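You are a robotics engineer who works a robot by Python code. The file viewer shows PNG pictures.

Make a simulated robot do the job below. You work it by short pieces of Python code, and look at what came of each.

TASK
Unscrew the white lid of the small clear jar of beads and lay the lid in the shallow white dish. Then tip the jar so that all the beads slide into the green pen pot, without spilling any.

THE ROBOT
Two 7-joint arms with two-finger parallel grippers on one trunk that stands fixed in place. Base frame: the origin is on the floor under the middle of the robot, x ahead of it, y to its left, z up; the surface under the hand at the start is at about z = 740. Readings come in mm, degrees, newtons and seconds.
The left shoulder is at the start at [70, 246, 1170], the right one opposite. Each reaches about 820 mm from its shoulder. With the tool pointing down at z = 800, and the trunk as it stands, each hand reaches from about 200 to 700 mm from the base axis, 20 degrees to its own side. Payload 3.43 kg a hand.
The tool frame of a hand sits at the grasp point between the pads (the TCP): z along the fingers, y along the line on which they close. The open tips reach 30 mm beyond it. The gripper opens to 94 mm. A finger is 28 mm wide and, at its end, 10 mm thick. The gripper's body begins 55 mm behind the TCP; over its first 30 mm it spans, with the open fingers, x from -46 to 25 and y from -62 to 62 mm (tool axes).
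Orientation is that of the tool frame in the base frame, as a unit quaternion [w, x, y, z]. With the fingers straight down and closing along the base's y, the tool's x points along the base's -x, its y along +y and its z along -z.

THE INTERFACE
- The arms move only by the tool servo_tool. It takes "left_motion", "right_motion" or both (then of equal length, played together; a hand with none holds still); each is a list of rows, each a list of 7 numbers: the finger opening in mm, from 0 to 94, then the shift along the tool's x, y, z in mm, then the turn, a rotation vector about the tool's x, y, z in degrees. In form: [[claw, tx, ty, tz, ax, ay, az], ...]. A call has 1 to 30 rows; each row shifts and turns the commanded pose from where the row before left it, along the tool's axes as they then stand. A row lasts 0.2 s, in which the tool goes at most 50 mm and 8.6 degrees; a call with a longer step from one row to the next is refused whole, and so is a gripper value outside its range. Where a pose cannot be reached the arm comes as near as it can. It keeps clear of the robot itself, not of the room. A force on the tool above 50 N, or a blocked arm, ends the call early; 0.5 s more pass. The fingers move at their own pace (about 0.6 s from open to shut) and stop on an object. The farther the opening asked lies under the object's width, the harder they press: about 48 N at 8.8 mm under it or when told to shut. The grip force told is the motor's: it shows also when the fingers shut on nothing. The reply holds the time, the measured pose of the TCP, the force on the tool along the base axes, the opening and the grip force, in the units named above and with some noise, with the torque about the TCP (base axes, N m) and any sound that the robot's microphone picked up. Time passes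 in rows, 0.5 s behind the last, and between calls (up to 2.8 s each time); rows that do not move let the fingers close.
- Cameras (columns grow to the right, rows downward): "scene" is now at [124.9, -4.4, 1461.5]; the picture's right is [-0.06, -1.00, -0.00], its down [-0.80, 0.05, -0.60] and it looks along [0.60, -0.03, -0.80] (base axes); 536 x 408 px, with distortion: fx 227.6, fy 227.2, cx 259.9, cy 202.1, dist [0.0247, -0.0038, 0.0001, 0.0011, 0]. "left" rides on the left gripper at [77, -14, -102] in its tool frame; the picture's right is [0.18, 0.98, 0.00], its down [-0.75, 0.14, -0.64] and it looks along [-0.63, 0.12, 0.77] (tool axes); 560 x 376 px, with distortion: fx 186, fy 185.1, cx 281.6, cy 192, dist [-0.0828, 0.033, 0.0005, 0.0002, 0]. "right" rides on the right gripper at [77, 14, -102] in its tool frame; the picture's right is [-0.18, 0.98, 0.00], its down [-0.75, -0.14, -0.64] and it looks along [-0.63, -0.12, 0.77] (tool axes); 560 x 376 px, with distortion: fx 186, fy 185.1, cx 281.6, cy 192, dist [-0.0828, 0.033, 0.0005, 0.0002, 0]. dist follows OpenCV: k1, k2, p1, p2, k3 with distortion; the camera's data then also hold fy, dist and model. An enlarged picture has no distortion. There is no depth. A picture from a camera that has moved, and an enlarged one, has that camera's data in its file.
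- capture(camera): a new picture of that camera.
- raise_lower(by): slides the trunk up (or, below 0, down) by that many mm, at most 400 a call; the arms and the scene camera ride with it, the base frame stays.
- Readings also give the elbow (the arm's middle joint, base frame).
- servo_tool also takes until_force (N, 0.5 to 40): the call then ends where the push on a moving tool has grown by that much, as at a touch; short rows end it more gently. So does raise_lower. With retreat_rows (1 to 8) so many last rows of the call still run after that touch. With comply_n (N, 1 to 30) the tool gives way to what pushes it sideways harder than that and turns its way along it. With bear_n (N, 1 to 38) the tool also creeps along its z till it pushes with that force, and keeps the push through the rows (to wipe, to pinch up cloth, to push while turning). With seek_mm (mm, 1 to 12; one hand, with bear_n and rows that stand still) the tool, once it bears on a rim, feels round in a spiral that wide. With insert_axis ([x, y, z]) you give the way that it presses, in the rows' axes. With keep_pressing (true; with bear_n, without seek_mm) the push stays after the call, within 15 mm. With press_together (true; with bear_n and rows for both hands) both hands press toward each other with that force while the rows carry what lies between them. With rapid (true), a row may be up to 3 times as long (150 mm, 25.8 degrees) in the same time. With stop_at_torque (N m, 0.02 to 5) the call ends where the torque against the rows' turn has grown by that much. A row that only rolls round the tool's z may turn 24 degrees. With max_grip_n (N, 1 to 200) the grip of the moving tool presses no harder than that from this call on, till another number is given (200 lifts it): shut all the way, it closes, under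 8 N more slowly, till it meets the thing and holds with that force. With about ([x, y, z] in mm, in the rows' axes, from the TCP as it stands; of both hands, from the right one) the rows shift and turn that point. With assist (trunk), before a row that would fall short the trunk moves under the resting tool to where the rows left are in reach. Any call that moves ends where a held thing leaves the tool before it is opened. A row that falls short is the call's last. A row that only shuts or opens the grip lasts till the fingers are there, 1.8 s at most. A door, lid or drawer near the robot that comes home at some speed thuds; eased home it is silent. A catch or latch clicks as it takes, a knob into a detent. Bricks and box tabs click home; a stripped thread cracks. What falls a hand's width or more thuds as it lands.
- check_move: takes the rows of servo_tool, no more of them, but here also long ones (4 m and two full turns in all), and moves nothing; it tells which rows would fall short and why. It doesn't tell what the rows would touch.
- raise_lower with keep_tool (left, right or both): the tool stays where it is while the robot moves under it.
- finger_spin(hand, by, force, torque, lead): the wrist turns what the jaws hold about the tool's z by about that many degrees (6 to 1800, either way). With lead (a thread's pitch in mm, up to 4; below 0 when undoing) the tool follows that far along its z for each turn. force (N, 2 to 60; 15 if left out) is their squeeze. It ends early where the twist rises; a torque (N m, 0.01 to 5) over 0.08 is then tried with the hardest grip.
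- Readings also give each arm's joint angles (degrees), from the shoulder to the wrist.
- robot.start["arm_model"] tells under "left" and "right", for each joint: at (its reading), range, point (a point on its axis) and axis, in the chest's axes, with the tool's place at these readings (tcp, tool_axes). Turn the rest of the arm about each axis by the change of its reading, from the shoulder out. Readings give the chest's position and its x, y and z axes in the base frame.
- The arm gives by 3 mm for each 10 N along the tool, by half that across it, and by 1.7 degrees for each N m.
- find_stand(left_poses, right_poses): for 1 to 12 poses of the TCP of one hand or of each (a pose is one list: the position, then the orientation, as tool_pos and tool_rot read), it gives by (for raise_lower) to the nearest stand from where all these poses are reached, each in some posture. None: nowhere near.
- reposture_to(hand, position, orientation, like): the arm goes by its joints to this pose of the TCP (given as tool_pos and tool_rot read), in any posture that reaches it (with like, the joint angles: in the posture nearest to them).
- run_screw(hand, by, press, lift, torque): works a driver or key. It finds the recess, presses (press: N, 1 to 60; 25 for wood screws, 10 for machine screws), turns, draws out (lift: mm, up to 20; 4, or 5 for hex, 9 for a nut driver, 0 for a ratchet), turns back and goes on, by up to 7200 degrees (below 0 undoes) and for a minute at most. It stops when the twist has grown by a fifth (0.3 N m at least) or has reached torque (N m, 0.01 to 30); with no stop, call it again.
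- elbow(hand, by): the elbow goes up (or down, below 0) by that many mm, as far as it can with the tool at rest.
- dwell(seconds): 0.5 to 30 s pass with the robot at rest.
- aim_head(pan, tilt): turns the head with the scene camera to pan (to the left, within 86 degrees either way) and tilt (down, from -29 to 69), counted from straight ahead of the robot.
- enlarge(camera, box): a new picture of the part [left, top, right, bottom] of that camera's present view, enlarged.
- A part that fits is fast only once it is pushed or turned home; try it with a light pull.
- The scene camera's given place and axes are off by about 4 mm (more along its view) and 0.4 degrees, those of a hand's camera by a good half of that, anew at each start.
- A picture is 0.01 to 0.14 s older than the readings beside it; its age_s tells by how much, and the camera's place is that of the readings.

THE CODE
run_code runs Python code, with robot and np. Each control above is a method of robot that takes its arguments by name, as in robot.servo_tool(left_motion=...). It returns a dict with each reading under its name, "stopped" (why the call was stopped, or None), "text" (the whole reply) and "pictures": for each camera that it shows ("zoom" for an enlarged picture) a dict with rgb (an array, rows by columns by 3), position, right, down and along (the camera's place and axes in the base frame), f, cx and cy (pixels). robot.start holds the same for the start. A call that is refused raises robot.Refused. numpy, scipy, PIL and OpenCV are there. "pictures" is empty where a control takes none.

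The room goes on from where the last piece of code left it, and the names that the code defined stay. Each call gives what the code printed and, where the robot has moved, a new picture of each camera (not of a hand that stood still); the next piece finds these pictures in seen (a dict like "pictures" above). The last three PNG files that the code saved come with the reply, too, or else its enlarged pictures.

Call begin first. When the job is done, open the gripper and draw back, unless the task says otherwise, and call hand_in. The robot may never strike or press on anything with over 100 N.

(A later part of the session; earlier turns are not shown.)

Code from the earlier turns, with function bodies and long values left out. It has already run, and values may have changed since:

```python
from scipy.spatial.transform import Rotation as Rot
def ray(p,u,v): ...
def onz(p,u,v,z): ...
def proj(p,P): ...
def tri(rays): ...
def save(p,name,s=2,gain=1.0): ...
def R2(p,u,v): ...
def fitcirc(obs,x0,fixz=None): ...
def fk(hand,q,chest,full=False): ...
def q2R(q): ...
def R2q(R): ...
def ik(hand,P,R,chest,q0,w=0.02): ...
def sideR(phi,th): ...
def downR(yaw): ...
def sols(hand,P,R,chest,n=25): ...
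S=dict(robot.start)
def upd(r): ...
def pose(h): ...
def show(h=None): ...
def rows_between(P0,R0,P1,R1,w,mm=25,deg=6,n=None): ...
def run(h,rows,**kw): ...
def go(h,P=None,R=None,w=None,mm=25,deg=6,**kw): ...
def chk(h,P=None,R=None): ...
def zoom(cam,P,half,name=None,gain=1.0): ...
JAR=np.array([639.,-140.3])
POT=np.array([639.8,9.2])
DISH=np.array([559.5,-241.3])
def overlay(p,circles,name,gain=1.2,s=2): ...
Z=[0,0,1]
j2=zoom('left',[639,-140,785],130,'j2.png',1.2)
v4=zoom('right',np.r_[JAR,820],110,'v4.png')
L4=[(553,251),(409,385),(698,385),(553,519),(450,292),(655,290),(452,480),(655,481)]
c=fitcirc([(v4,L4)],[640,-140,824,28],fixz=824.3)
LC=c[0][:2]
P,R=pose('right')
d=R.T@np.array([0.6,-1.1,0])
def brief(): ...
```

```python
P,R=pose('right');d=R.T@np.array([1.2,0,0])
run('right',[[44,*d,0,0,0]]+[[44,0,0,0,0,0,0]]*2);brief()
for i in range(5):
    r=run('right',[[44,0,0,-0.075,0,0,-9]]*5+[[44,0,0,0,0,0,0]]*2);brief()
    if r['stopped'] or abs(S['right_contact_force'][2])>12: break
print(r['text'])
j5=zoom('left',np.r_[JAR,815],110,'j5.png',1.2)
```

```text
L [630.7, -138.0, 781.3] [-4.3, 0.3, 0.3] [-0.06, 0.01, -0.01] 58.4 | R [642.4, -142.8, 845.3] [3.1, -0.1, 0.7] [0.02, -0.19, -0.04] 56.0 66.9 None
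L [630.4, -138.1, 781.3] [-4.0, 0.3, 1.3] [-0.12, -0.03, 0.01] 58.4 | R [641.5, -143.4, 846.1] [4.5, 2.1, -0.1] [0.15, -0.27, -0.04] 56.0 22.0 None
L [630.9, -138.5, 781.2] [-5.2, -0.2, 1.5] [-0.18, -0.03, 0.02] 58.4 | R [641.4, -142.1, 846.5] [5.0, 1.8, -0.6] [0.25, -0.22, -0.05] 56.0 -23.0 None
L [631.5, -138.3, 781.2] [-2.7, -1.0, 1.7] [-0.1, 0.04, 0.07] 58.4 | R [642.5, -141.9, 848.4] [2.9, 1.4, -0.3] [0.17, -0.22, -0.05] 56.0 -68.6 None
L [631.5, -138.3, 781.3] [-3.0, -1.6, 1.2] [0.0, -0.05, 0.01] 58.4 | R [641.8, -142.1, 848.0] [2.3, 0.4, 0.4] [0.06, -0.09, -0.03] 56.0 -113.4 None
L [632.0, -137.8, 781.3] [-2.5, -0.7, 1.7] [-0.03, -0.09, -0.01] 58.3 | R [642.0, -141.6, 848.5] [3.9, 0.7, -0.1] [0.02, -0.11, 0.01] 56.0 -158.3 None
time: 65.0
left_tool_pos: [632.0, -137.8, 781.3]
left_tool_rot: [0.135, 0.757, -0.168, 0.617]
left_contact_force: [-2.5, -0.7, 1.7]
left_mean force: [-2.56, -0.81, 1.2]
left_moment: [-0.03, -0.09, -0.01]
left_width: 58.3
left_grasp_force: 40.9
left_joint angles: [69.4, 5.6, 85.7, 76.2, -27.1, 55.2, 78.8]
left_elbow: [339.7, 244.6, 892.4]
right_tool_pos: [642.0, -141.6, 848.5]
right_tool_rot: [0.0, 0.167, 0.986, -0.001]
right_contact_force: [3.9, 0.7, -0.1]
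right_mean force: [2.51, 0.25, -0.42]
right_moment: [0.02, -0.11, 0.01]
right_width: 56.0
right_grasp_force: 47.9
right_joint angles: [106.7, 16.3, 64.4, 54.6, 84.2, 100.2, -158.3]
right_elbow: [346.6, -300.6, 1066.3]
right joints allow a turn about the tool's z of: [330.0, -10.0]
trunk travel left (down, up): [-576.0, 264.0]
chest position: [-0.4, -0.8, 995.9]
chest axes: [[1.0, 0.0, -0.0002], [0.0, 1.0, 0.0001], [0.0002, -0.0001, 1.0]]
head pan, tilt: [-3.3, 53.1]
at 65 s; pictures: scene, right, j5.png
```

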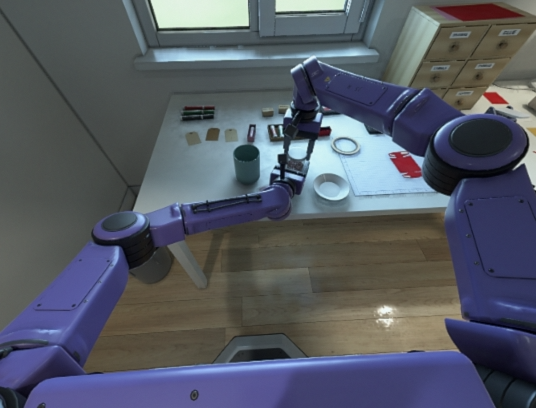

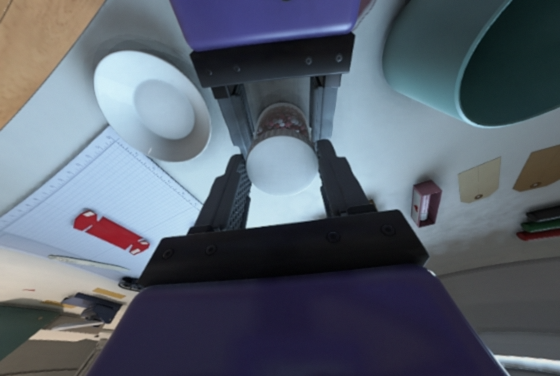

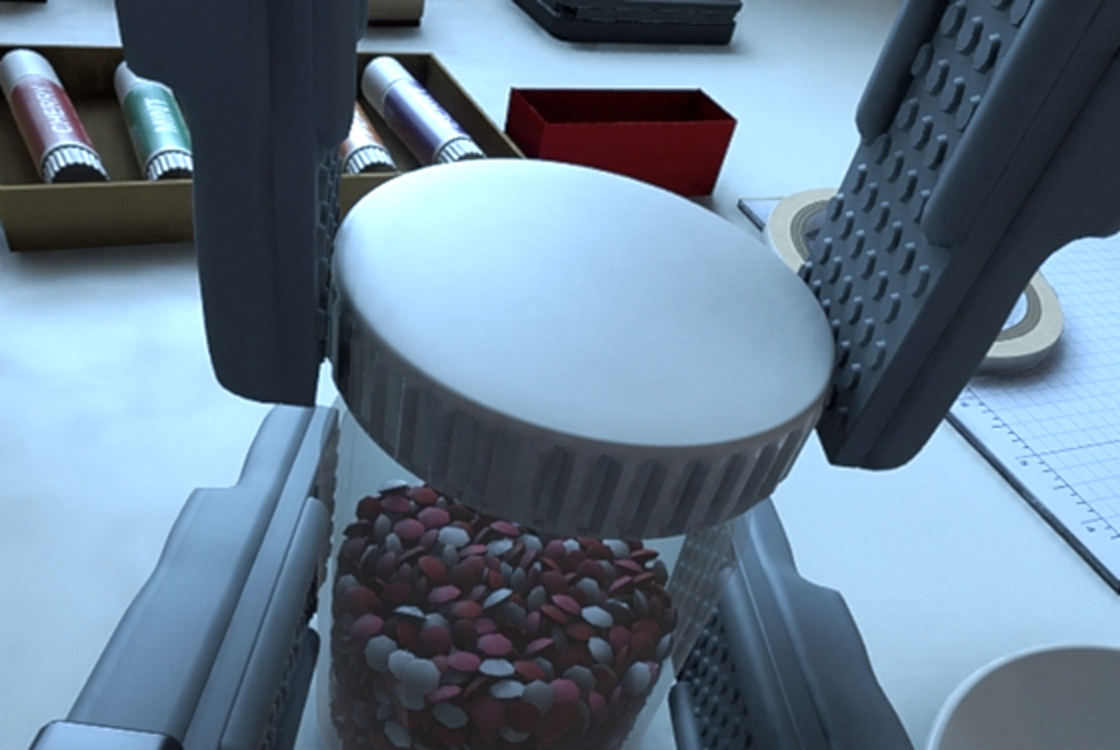

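```python
r=run('right',[[44,0,0,-0.75,0,0,0]]*8,until_force=4);brief()
upd(robot.dwell(seconds=0.5));brief()
```

```text
L [633.2, -136.7, 781.5] [0.3, 0.7, 0.2] [-0.04, 0.03, 0.02] 57.9 | R [640.6, -142.8, 854.5] [-0.4, -0.7, 0.9] [0.0, -0.03, 0.01] 56.0 -159.2 None
L [633.2, -136.7, 781.5] [-0.1, 0.3, 0.3] [0.0, 0.0, -0.03] 57.9 | R [640.6, -142.9, 854.6] [-0.3, 0.6, 0.3] [0.01, 0.0, -0.03] 56.0 -159.2 None
at 67 s; pictures: scene, right
```

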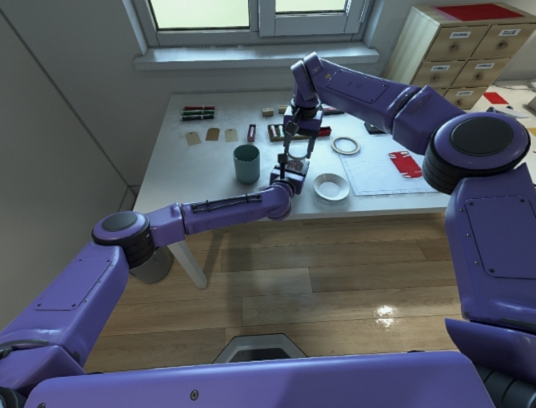

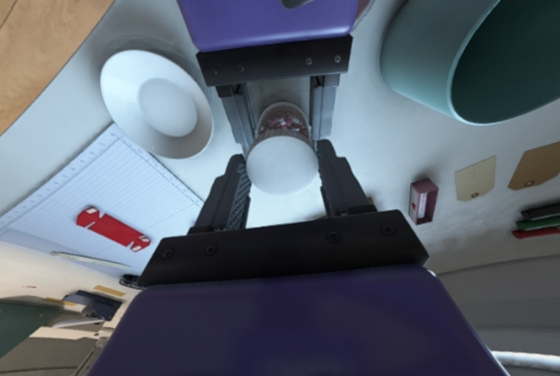

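```python
run('right',[[44,0,0,-3,0,0,0]]*6,until_force=4);brief()
run('right',[[44,0,0,-10,0,0,0]]*5);brief()
j6=zoom('left',np.r_[JAR,815],110,'j6.png',1.2)
P,R=pose('right')
run('right',[[44,0,0,0,0,0,275/18]]*18);show('right')
go('right',np.r_[DISH,915],downR(65),mm=20);show('right')
go('right',np.r_[DISH,815],downR(65),mm=20);show('right')
d2=zoom('right',np.r_[DISH,770],110,'d2.png')
d3=zoom('left',np.r_[DISH,770],110,'d3.png')
```

```text
L [633.1, -136.8, 781.5] [0.4, -0.6, 0.4] [0.01, 0.01, -0.03] 58.1 | R [641.5, -142.0, 872.5] [0.2, 0.6, 0.1] [0.03, -0.02, 0.01] 56.0 -160.7 None
L [633.1, -136.8, 781.5] [-0.3, -0.2, 1.1] [-0.02, 0.01, 0.02] 58.1 | R [641.2, -142.0, 923.7] [0.4, -0.6, -0.6] [-0.02, -0.02, 0.02] 56.0 -166.1 None
right P [ 642.2 -143.9  922.8] z [-0.01 -0.   -1.  ] x [-0.41 -0.91  0.01] F [-0.4, -0.1, -0.4] M [-0.01, 0.02, -0.02] w 56.0 g 47.3 q [110.1, 14.4, 70.3, 48.4, 76.5, 113.8, 107.9] elb [340.2, -290.9, 1088.0]
t 74.8 stopped None chest [-0.4, -0.8, 995.9]
right P [ 558.4 -238.   913.6] z [-0.   -0.01 -1.  ] x [-0.42 -0.91  0.01] F [0.7, 0.4, -0.8] M [0.0, 0.05, 0.02] w 56.0 g 47.1 q [117.2, 43.4, 69.4, 85.4, 73.5, 110.3, 117.5] elb [278.6, -424.5, 1093.2]
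t 76.7 stopped None chest [-0.4, -0.8, 995.9]
right P [ 559.4 -242.7  815.1] z [ 0.  0. -1.] x [-0.42 -0.91 -0.  ] F [-0.2, -0.1, 0.0] M [-0.04, 0.0, 0.0] w 56.0 g 47.2 q [106.7, 45.6, 68.9, 88.4, 72.3, 97.7, 125.1] elb [286.1, -434.2, 1049.6]
t 78.1 stopped None chest [-0.5, -0.9, 996.0]
at 78 s; pictures: scene, right, j6.png, d2.png, d3.png
```

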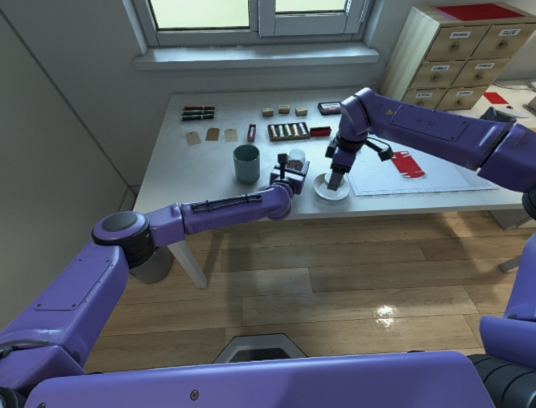

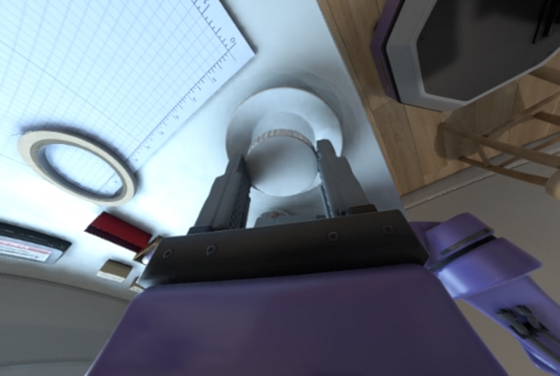

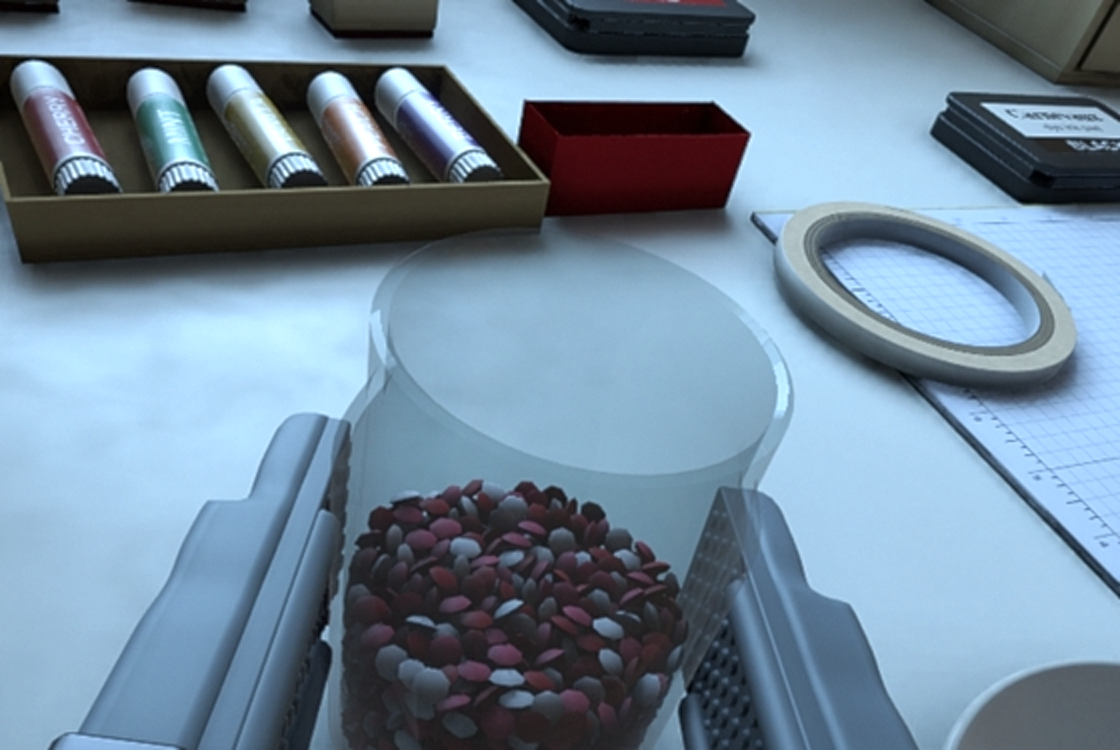

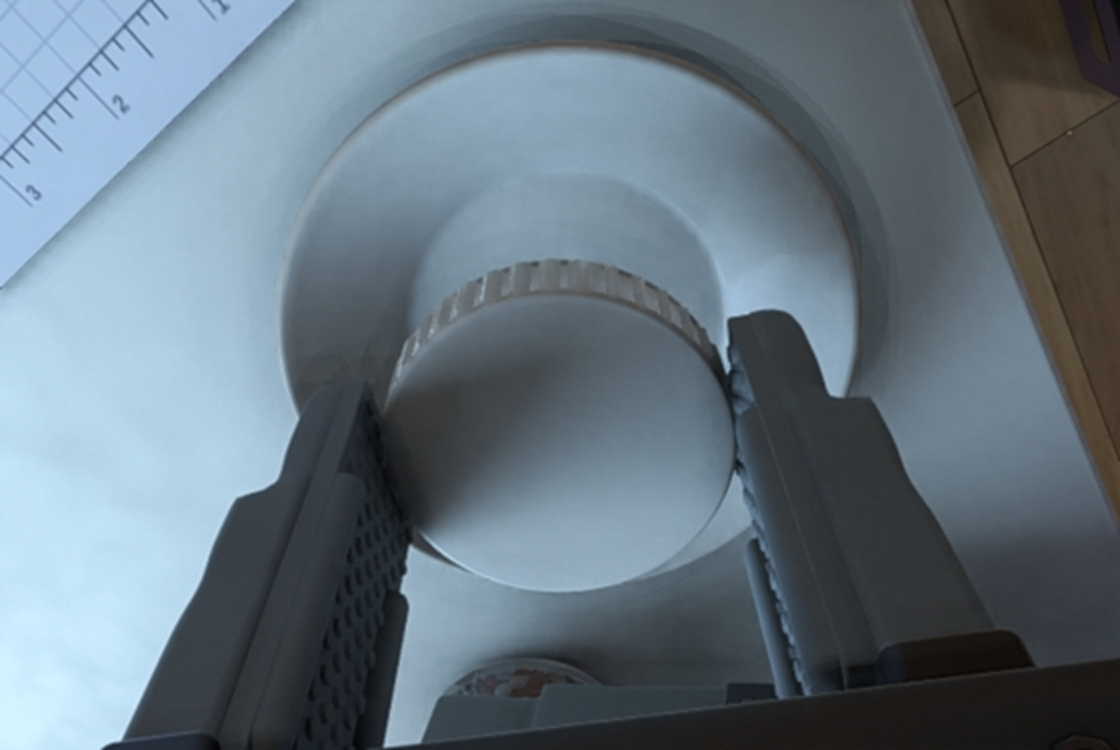

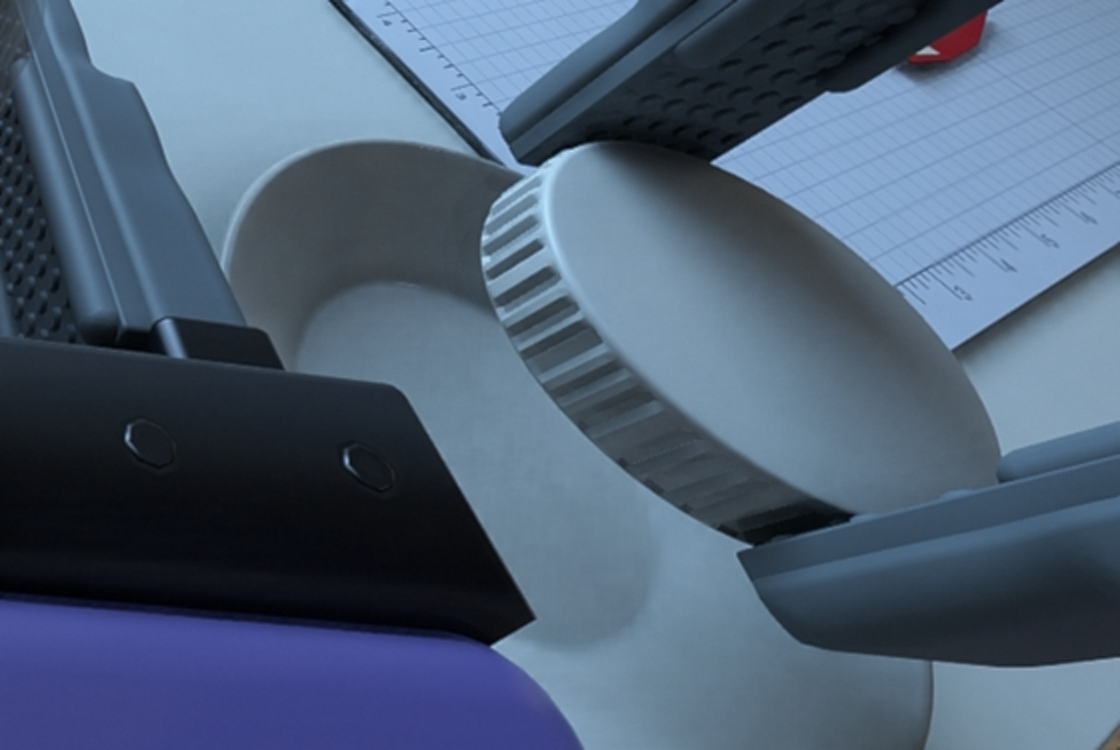

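```python
go('right',np.r_[DISH,792],downR(65),mm=8);brief()
r=run('right',[[44,0,0,1.2,0,0,0]]*18,until_force=2.5);brief()
```

```text
L [633.1, -136.9, 781.5] [0.1, -0.4, 0.0] [-0.05, 0.0, 0.01] 58.1 | R [560.6, -239.6, 792.2] [0.4, 0.5, 0.0] [-0.01, 0.0, 0.0] 56.0 126.9 None
STOPPED stopped in row 8 (right hand): the force on the tool changed by as much as was asked; the commanded pose now lies on the row's line, as far along as the tool got
L [632.9, -136.8, 781.5] [-0.7, -1.1, 0.6] [-0.02, 0.03, -0.04] 58.1 | R [559.5, -241.1, 786.5] [-0.9, 0.6, 0.1] [-0.04, 0.03, 0.01] 56.0 127.4 stopped in row 8 (right hand): the force on the tool changed by as much as was asked; the commanded pose now lies on the row's line, as far along as the tool got
at 82 s; pictures: scene, right
```

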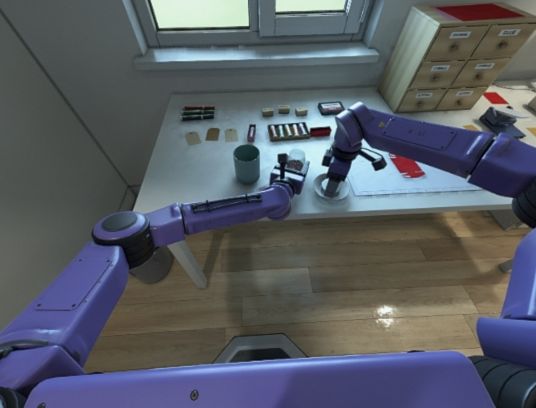

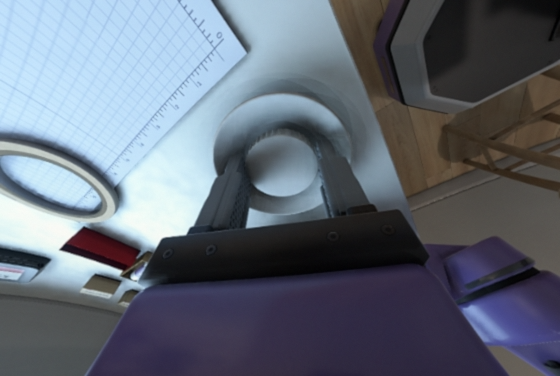

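```python
r=run('right',[[50,0,0,-0.5,0,0,0],[54,0,0,-0.5,0,0,0],[58,0,0,-0.5,0,0,0],[62,0,0,0,0,0,0],[62,0,0,0,0,0,0],[62,0,0,0,0,0,0]]);brief();print([l for l in r['text'].split('\n') if not l.startswith(('left','right'))])
run('right',[[62,0,0,-5,0,0,0]]*4+[[80,0,0,-20,0,0,0]]*4);brief()
d4=zoom('right',np.r_[DISH,760],90,'d4.png')
```

```text
L [633.0, -136.8, 781.5] [0.4, 0.4, -0.8] [0.0, -0.01, 0.0] 58.1 | R [559.5, -240.2, 789.5] [0.6, 0.3, 0.5] [-0.01, 0.01, 0.0] 60.9 127.3 None
['time: 83.2', 'trunk travel left (down, up): [-576.0, 264.0]', 'chest position: [-0.5, -0.8, 995.9]', 'chest axes: [[1.0, 0.0, 0.0], [0.0, 1.0, 0.0001], [0.0, -0.0001, 1.0]]', 'head pan, tilt: [-3.3, 53.1]']
L [633.1, -136.9, 781.5] [-0.1, 0.5, 0.9] [-0.06, 0.02, 0.02] 58.1 | R [559.4, -240.0, 888.9] [0.0, -0.1, 0.2] [0.02, 0.0, 0.02] 80.4 120.2 None
at 85 s; pictures: scene, right, d4.png
```

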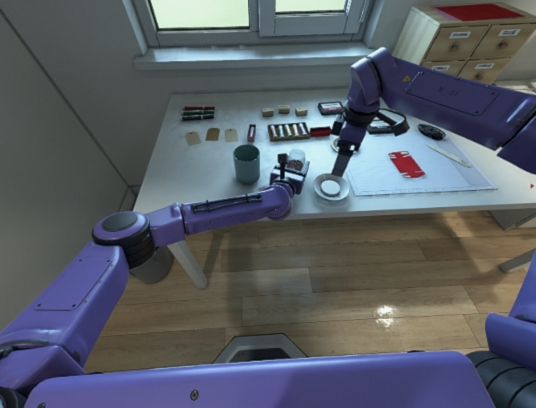

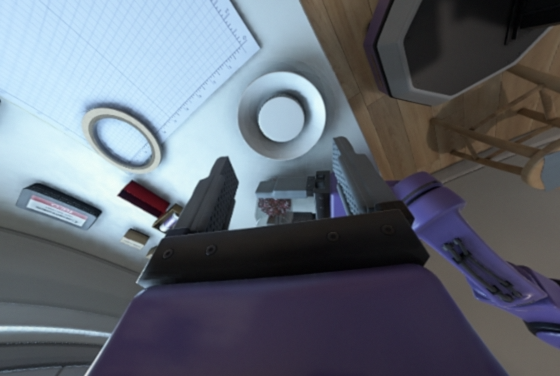

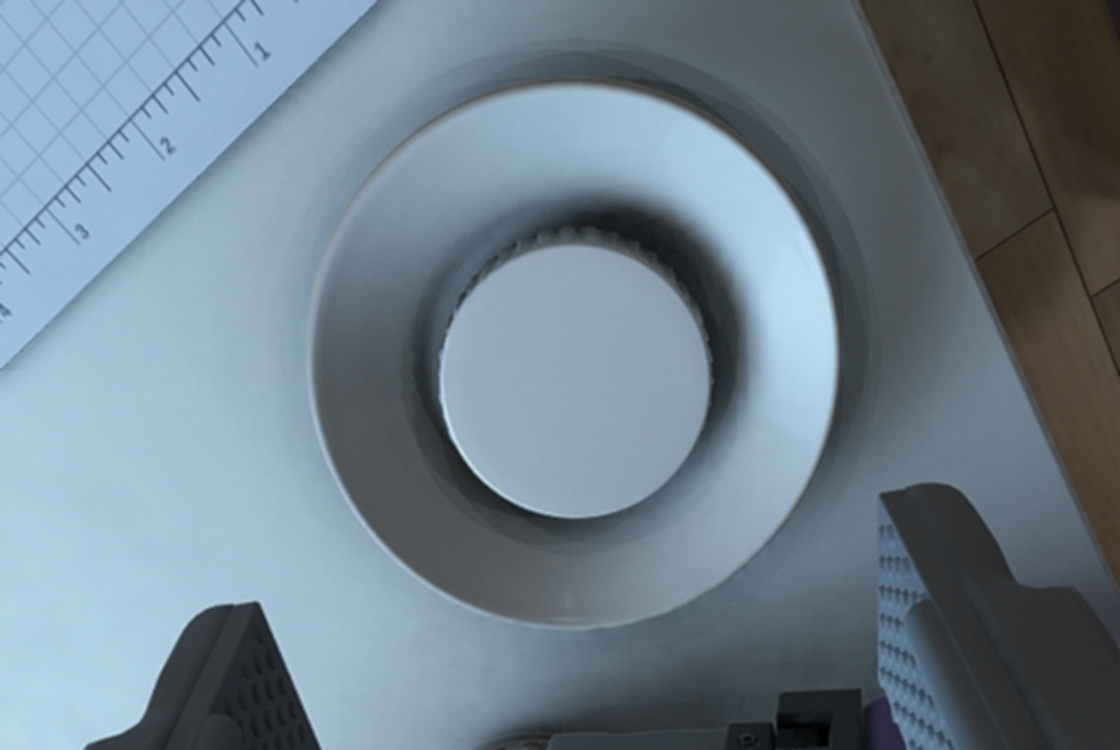

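```python
Mo=[(372,315),(420,247),(510,227),(620,245),(735,305),(793,395),(750,463),(640,483),(500,452),(410,390)]
for z in (821,823,825): print(z,fitcirc([(j6,Mo)],[640,-140,z,26],fixz=z))
Lt=[(398,165),(450,88),(550,64),(680,90),(780,160),(820,245),(780,300),(670,320),(520,288),(425,225)]
print('lid in j2',fitcirc([(j2,Lt)],[640,-140,824.3,28],fixz=824.3))
PL,RL=pose('left');PL0,RL0=PL.copy(),RL.copy()
print(PL,RL)
```

```text
821 (array([ 639.81, -142.97,  821.  ,   24.5 ]), np.float64(0.29086628422077193))
823 (array([ 636.98, -141.13, 1875.25,   23.62]), np.float64(0.2804967201615874))
825 (array([ 634.15, -139.29,  823.98,   22.75]), np.float64(0.270127155219492))
lid in j2 (array([ 640.13, -140.77,  824.68,   28.16]), np.float64(0.4908983583626577))
[ 633.1 -136.9  781.5] [[ 0.19 -0.42  0.89]
 [-0.09 -0.91 -0.41]
 [ 0.98 -0.   -0.21]]
at 85 s; pictures: none, as the robot has not moved
```

```python
MOUTH_T=RL0.T@(np.array([639.9,-141.2,821])-PL0);AX_T=RL0.T@np.array([0,0,1.]);print(MOUTH_T,AX_T)
# jar frame in tool: e1 forward (horizontal), e2 left, e3 up
e1=np.array([0,0,1.])-AX_T*AX_T[2];e1/=np.linalg.norm(e1);TJ=np.stack([e1,np.cross(AX_T,e1),AX_T],1)
def box(x,y,z,st=4):
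    g=np.meshgrid(*[np.linspace(a,b,int((b-a)/st)+2) for a,b in (x,y,z)]);return np.stack([k.ravel() for k in g],1)
def cyl(r_,z0,z1):
    t,z=np.meshgrid(np.linspace(0,2*np.pi,48,endpoint=False),np.arange(z0,z1+.1,2));return np.stack([r_*np.cos(t).ravel(),r_*np.sin(t).ravel(),z.ravel()],1)
parts={'jar':np.vstack([cyl(25,-10,0),cyl(30,-82,-10)])@TJ.T+MOUTH_T,
 'fing':np.vstack([box((-14,14),(29,46),(-55,10)),box((-14,14),(29,40),(10,30)),box((-14,14),(-46,-29),(-55,30))]),
 'body':box((-46,30),(-62,62),(-125,-55),6),'cam':box((60,108),(-36,8),(-135,-90)),'wrist':cyl(58,-250,-125)}
RIM=838.5
def clear(P,R):
    o={}
    for k,pts in parts.items():
        X=pts@R.T+P;rr=np.hypot(*(X[:,:2]-POT).T)
        dr=np.maximum(np.abs(rr-38.5)-1.7,0);dz=np.maximum(X[:,2]-RIM,0)
        o[k]=(round(float(np.hypot(dr,dz).min())),round(float(X[:,2].min()-740)))
    return o
PHI=-15
def pourpose(al,back,h,phi=None,side=0):
    phi=PHI if phi is None else phi
    Rz=Rot.from_euler('z',phi,degrees=True).as_matrix()
    RJ=Rz@Rot.from_euler('x',al,degrees=True).as_matrix()
    lip=np.r_[POT,RIM+h]+Rz@np.array([side,back,0])
    M=lip-RJ@np.array([0,-25,0]);R=RJ@TJ.T
    return M-R@MOUTH_T,R
KA=[0,30,45,60,75,90,105,120,135,150,165]
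KB=[30,26,20,17,16,16,16,17,18,20,22]
KH=[100,75,55,38,26,17,11,7,5,4,4]
def pp(al,**k): return pourpose(al,np.interp(al,KA,KB),np.interp(al,KA,KH),**k)
ch=np.array(S['chest position']);q=np.array([80,35,92,107,-12,70,65.])
for al in range(0,166,15):
    P,R=pp(al);q[6]-=15*(al>0);q,e=ik('left',P,R,ch,q,w=0.05)
    print(al,P.round(0),clear(P,R),q.round(0),round(e,1))
```

```text
[40.3   0.95 -0.29] [ 0.98 -0.   -0.21]
0 [647.  65. 899.] {'jar': (18, 116), 'fing': (41, 139), 'body': (41, 125), 'cam': (149, 236), 'wrist': (110, 128)} [ 79.  40.  93. 106. -12.  61.  66.] 0.0
15 [648.  72. 895.] {'jar': (8, 105), 'fing': (27, 125), 'body': (33, 106), 'cam': (138, 227), 'wrist': (106, 123)} [ 79.  39.  92. 106. -15.  65.  52.] 0.0
30 [650.  77. 892.] {'jar': (20, 100), 'fing': (17, 115), 'body': (32, 92), 'cam': (126, 215), 'wrist': (101, 118)} [ 78.  39.  92. 106. -19.  68.  37.] 0.0
45 [649.  75. 884.] {'jar': (20, 92), 'fing': (5, 100), 'body': (25, 76), 'cam': (104, 193), 'wrist': (94, 105)} [ 77.  37.  91. 105. -25.  72.  24.] 0.0
60 [649.  73. 879.] {'jar': (16, 91), 'fing': (2, 92), 'body': (17, 69), 'cam': (85, 171), 'wrist': (88, 95)} [ 76.  35.  90. 104. -30.  76.  11.] 0.0
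75 [648.  70. 879.] {'jar': (14, 98), 'fing': (0, 91), 'body': (16, 71), 'cam': (70, 152), 'wrist': (85, 88)} [ 75.  34.  89. 103. -35.  78.  -3.] 0.0
90 [646.  65. 882.] {'jar': (12, 110), 'fing': (2, 96), 'body': (17, 79), 'cam': (58, 133), 'wrist': (83, 84)} [ 74.  33.  89. 102. -40.  80. -16.] 0.0
105 [644.  57. 885.] {'jar': (11, 107), 'fing': (5, 94), 'body': (18, 71), 'cam': (51, 102), 'wrist': (82, 74)} [ 74.  32.  88. 102. -45.  81. -29.] 0.0
120 [642.  48. 888.] {'jar': (11, 106), 'fing': (9, 96), 'body': (19, 67), 'cam': (47, 74), 'wrist': (81, 64)} [ 73.  31.  88. 101. -48.  80. -42.] 0.0
135 [639.  38. 890.] {'jar': (12, 104), 'fing': (13, 100), 'body': (19, 67), 'cam': (46, 50), 'wrist': (81, 56)} [ 73.  30.  88. 100. -52.  79. -55.] 0.0
150 [637.  28. 890.] {'jar': (13, 102), 'fing': (18, 105), 'body': (18, 71), 'cam': (43, 30), 'wrist': (80, 48)} [ 73.  29.  87. 100. -54.  77. -67.] 0.0
165 [634.  18. 887.] {'jar': (14, 102), 'fing': (23, 111), 'body': (17, 78), 'cam': (36, 16), 'wrist': (80, 41)} [ 72.  29.  86.  99. -56.  75. -79.] 0.0
at 85 s; pictures: none, as the robot has not moved
```

```python
KB=[30,28,24,20,18,17,17,17,18,20,22]
KH=[110,85,64,46,35,24,16,10,7,6,8]
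for al in range(0,166,15):
    P,R=pp(al);print(al,P.round(0),clear(P,R))
# lift the jar
run('left',rows_between(PL0,RL0,PL0+[0,0,12],RL0,46,mm=3));brief()
upd(robot.dwell(seconds=1));brief()
P0,R0=pp(0)
go('left',PL0+[0,0,P0[2]-PL0[2]],RL0,mm=12);show('left')
chk('left',P0,R0)
go('left',P0,R0,mm=12);show('left')
```

```text
0 [647.  65. 909.] {'jar': (28, 126), 'fing': (51, 149), 'body': (48, 135), 'cam': (158, 246), 'wrist': (114, 138)}
15 [649.  73. 905.] {'jar': (18, 115), 'fing': (36, 135), 'body': (37, 116), 'cam': (148, 237), 'wrist': (110, 133)}
30 [650.  79. 902.] {'jar': (27, 110), 'fing': (27, 125), 'body': (37, 102), 'cam': (135, 225), 'wrist': (105, 128)}
45 [650.  79. 893.] {'jar': (29, 101), 'fing': (14, 109), 'body': (30, 85), 'cam': (112, 202), 'wrist': (97, 114)}
60 [649.  76. 887.] {'jar': (25, 99), 'fing': (10, 100), 'body': (21, 77), 'cam': (91, 179), 'wrist': (90, 103)}
75 [648.  72. 888.] {'jar': (23, 107), 'fing': (8, 100), 'body': (16, 80), 'cam': (76, 161), 'wrist': (87, 97)}
90 [647.  66. 889.] {'jar': (19, 118), 'fing': (5, 103), 'body': (18, 86), 'cam': (62, 140), 'wrist': (84, 91)}
105 [645.  58. 890.] {'jar': (16, 112), 'fing': (8, 99), 'body': (19, 76), 'cam': (52, 107), 'wrist': (82, 79)}
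120 [642.  48. 891.] {'jar': (14, 108), 'fing': (11, 99), 'body': (19, 70), 'cam': (48, 77), 'wrist': (81, 67)}
135 [639.  38. 892.] {'jar': (13, 106), 'fing': (15, 102), 'body': (19, 69), 'cam': (46, 52), 'wrist': (81, 58)}
150 [637.  28. 892.] {'jar': (14, 104), 'fing': (20, 107), 'body': (19, 73), 'cam': (43, 32), 'wrist': (80, 50)}
165 [634.  18. 891.] {'jar': (17, 106), 'fing': (26, 115), 'body': (19, 82), 'cam': (36, 20), 'wrist': (80, 45)}
L [632.8, -138.2, 794.3] [0.2, -0.4, -0.5] [0.02, 0.02, 0.02] 58.1 | R [559.6, -240.1, 888.7] [0.4, -0.2, 0.4] [0.0, 0.0, 0.02] 80.4 120.2 None
L [632.8, -138.1, 794.1] [-0.4, -0.2, -1.0] [0.0, -0.01, -0.01] 58.1 | R [559.6, -240.1, 888.6] [-0.6, 0.5, 0.4] [-0.02, -0.02, 0.03] 80.4 120.2 None
left P [ 632.2 -136.2  909.1] z [ 0.89 -0.41 -0.21] x [ 0.19 -0.09  0.98] F [0.4, 0.1, -1.4] M [0.01, 0.01, -0.01] w 58.1 g 40.1 q [83.2, 8.7, 89.8, 85.3, -9.5, 61.4, 66.2] elb [358.9, 260.5, 960.7]
t 89.9 stopped None chest [-0.4, -0.9, 995.9]
every row is in reach
left P [647.9  65.6 907.3] z [ 0.94 -0.26 -0.21] x [ 0.2  -0.06  0.98] F [-0.3, 0.0, -0.2] M [0.04, 0.01, 0.01] w 58.1 g 39.9 q [83.1, 40.0, 90.0, 106.6, -9.7, 60.8, 67.6] elb [308.9, 410.7, 967.5]
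t 93.8 stopped None chest [0.7, 0.8, 994.5]
at 94 s; pictures: scene, left
```

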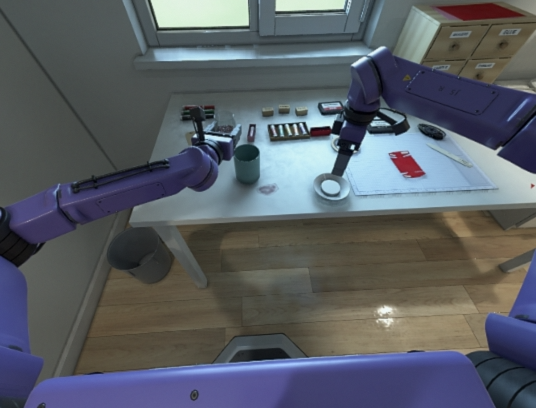

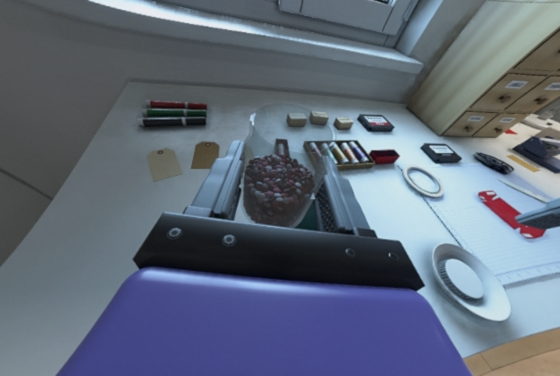

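```python
go('right',[600,-200,960],downR(65))
run('right',[[80,0,0,0,0,0,-195/10]]*10)
RO=sideR(80,38);PO=np.array([615,-135,940.])
chk('right',PO,RO)
go('right',PO,RO,w=94);show()
o1=zoom('right',np.r_[POT+[0,20],860],110,'o1.png',1.1)
```

```text
every row is in reach
left P [648.   65.4 907.3] z [ 0.94 -0.26 -0.21] x [ 0.2  -0.06  0.98] F [-0.4, -0.4, -1.3] M [0.04, 0.0, -0.02] w 58.1 g 39.8 q [83.0, 40.0, 90.0, 106.6, -9.8, 60.8, 67.6] elb [309.8, 407.5, 962.8]
right P [ 615.1 -133.3  939.8] z [ 0.14  0.77 -0.62] x [0.11 0.61 0.79] F [0.2, 0.3, 0.0] M [0.01, -0.01, 0.01] w 93.6 g 0.1 q [96.8, 46.0, 90.0, 78.2, 114.2, 73.0, -76.3] elb [291.3, -435.3, 1023.2]
t 100.1 stopped None chest [0.6, 0.5, 994.5]
at 100 s; pictures: scene, right, o1.png
```

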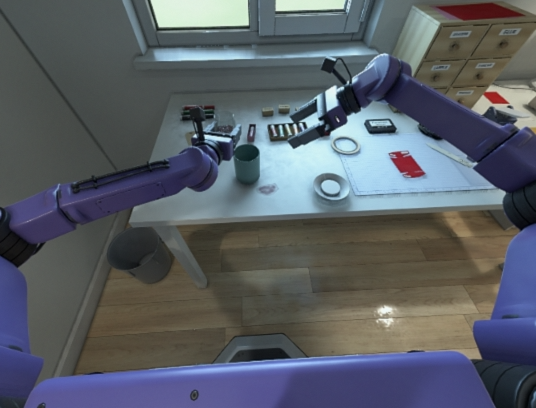

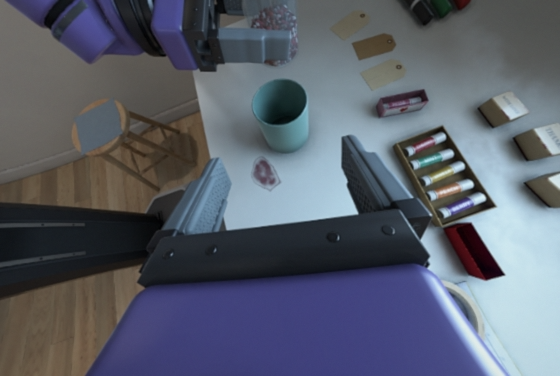

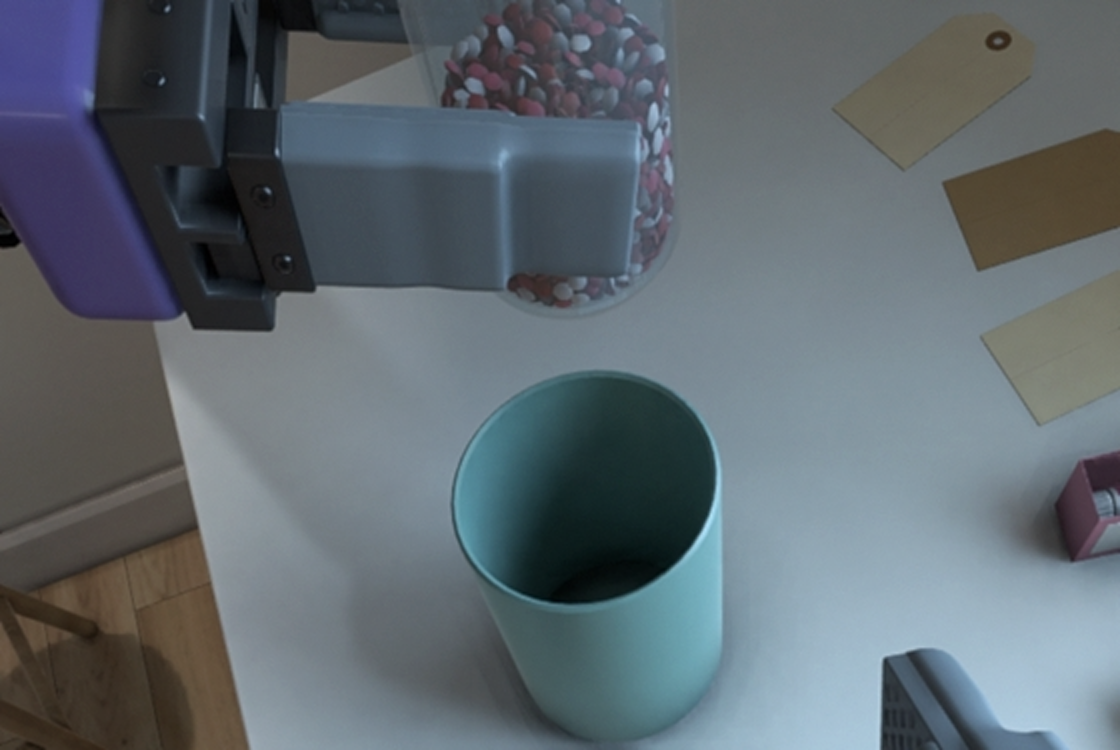

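```python
AL=0
def tilt(a1,step,hold=0):
    global AL
    n=int(np.ceil(abs(a1-AL)/step));A=np.linspace(AL,a1,n+1);rows=[]
    for a,b in zip(A[:-1],A[1:]): rows+=rows_between(*pp(a),*pp(b),46,n=1)
    rows+=[[46,0,0,0,0,0,0]]*hold
    r=run('left',rows);AL=a1
    P,R=pose('left');Pp,Rp=pp(AL)
    print('tilt',round(np.degrees(np.arccos((R@AX_T)[2])),1),'err',(P-Pp).round(1),'F',S['left_contact_force'],S.get('left_mean force'),'w',S['left_width'],'q',S['left_joint angles'],[l for l in r['text'].split('\n') if not l.startswith(('left','right','chest','trunk','head'))])
    return r
def look(tag):
    P,R=pose('left');M=P+R@MOUTH_T
    cs=[(np.r_[POT,RIM],Z,40,(255,0,0)),(M,R@AX_T,25,(255,255,0))]
    a=zoom('right',np.r_[POT+[0,15],860],85);overlay(a,cs,tag+'r.png',1.1)
    b=zoom('left',M,130);overlay(b,cs,tag+'l.png',1.2)
    return a,b
rows=[]
for a in range(0,160,8): rows+=rows_between(*pp(a),*pp(a+8),46,n=1)
print(robot.check_move(left_motion=rows)['text'])
tilt(55,3)
o=look('a55')
```

```text
every row is in reach
tilt 54.8 err [ 2.   0.8 -2.3] F [0.2, -0.1, 0.0] [-0.11, 0.05, -1.02] w 58.1 q [93.7, 34.2, 71.4, 104.6, -22.9, 75.3, 28.9] ['time: 104.5']
at 105 s; pictures: scene, left, a55r.png, a55l.png
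```

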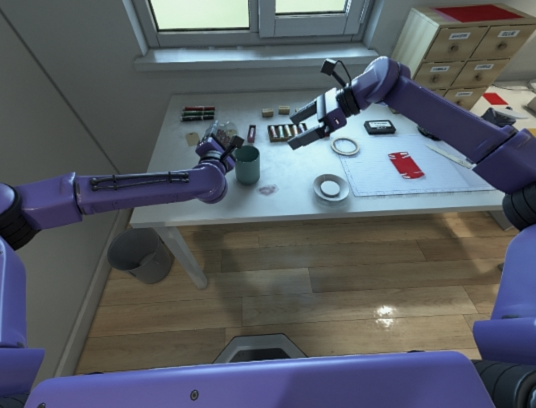

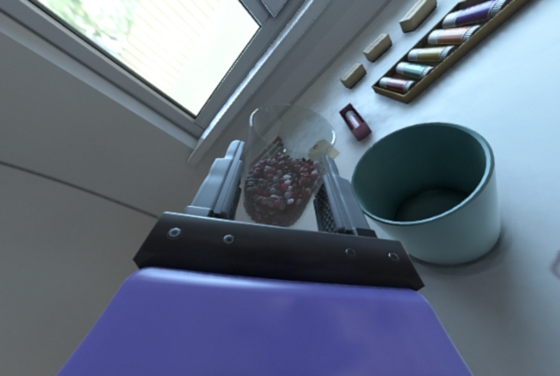

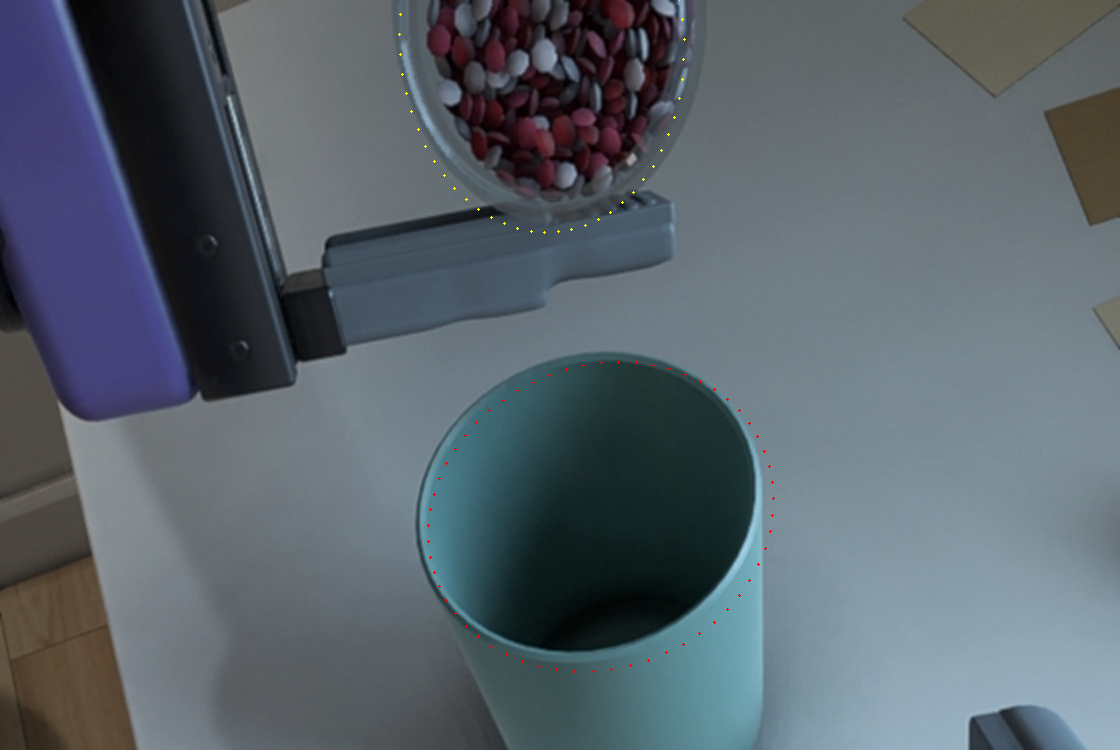

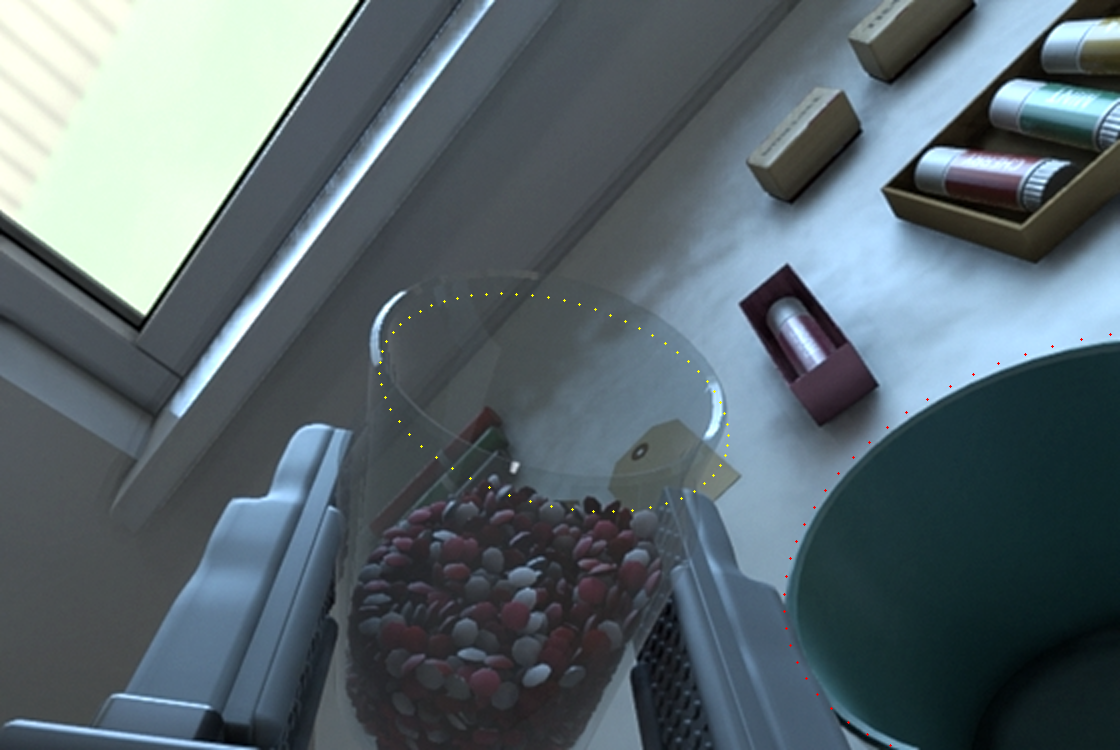

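```python
P,R=pose('left');d=R.T@np.array([-3,-0.5,2.5]);run('left',[[46,*d,0,0,0]])
tilt(70,1,hold=3)
tilt(78,0.6,hold=4)
o=look('a78')
```

```text
tilt 69.9 err [-2.4  0.   1.2] F [1.5, 0.1, -1.1] [0.07, 0.4, -0.77] w 57.8 q [97.6, 31.4, 65.8, 104.6, -26.1, 80.1, 18.3] ['time: 109.2']
tilt 77.8 err [-0.9  0.2 -0.8] F [-0.2, -0.4, -0.5] [0.17, -0.2, -1.19] w 57.8 q [99.4, 29.5, 62.9, 103.9, -27.5, 82.0, 12.9] ['time: 112.9']
at 113 s; pictures: scene, left, a78r.png, a78l.png
```

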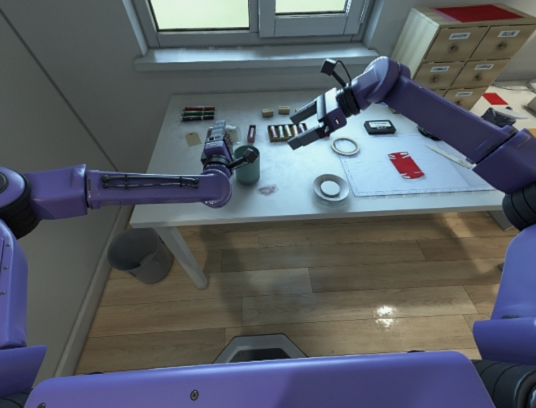

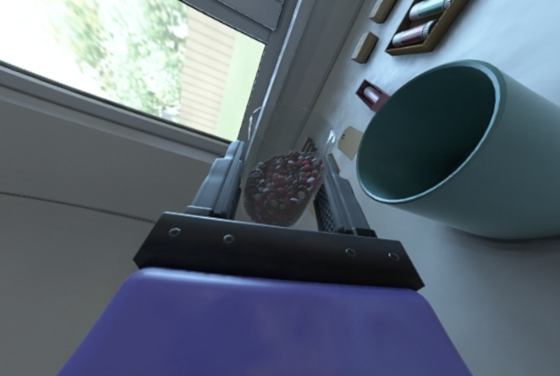

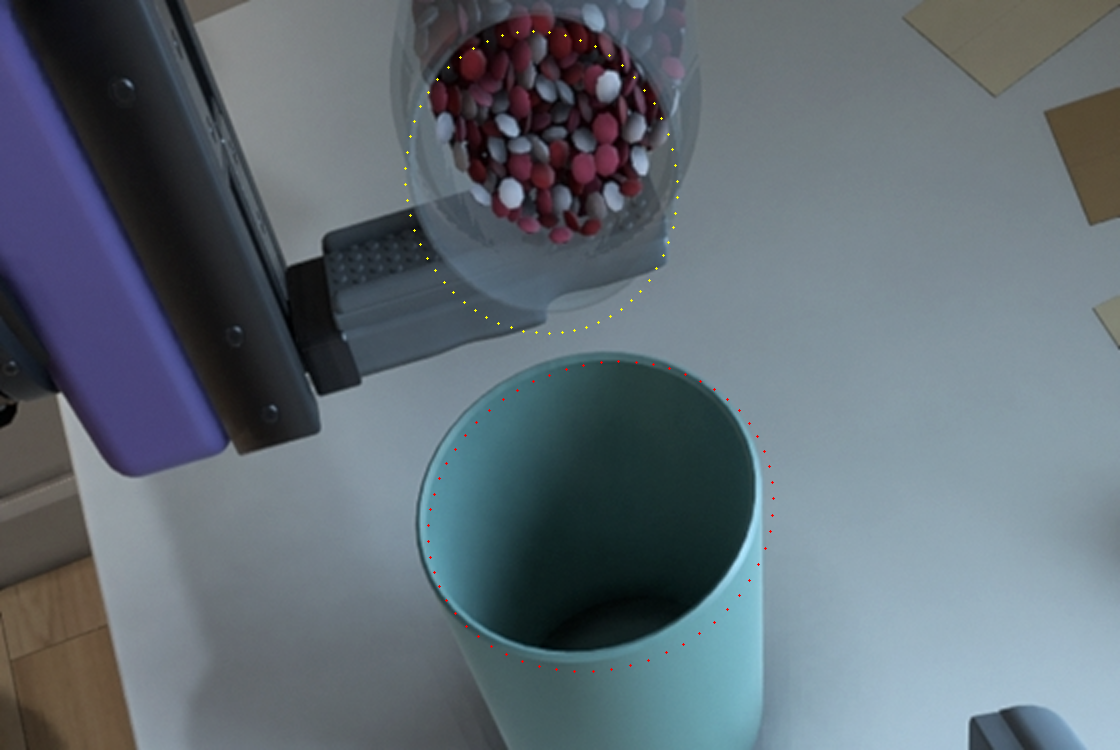

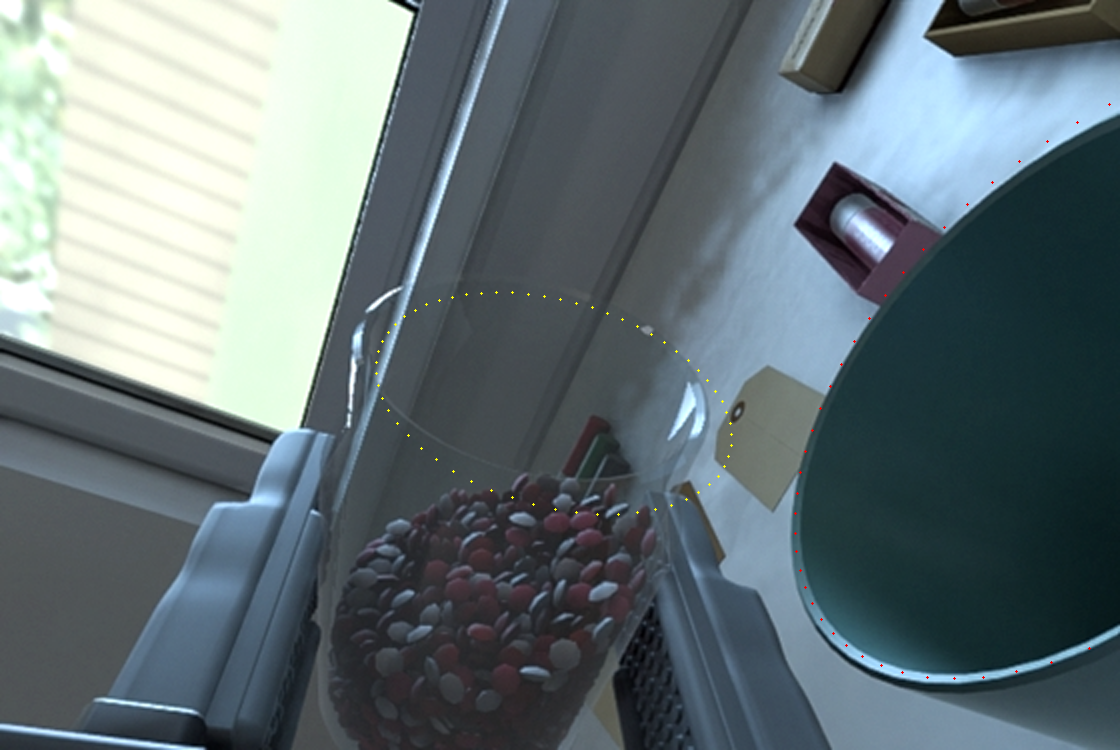

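```python
tilt(86,0.5,hold=3)
tilt(94,0.4,hold=4)
o=look('a94')
```

```text
tilt 85.6 err [-0.6  1.3  1.9] F [0.4, -1.0, -2.3] [0.21, -0.09, -1.15] w 57.8 q [101.3, 27.5, 60.3, 103.5, -28.1, 83.9, 7.1] ['time: 116.8']
tilt 93.6 err [-0.2  0.   2.7] F [-0.4, 0.1, -0.8] [-0.12, 0.2, -0.75] w 57.8 q [102.1, 25.9, 58.5, 102.9, -30.0, 85.7, 0.9] ['time: 121.7']
at 122 s; pictures: scene, left, a94r.png, a94l.png
```

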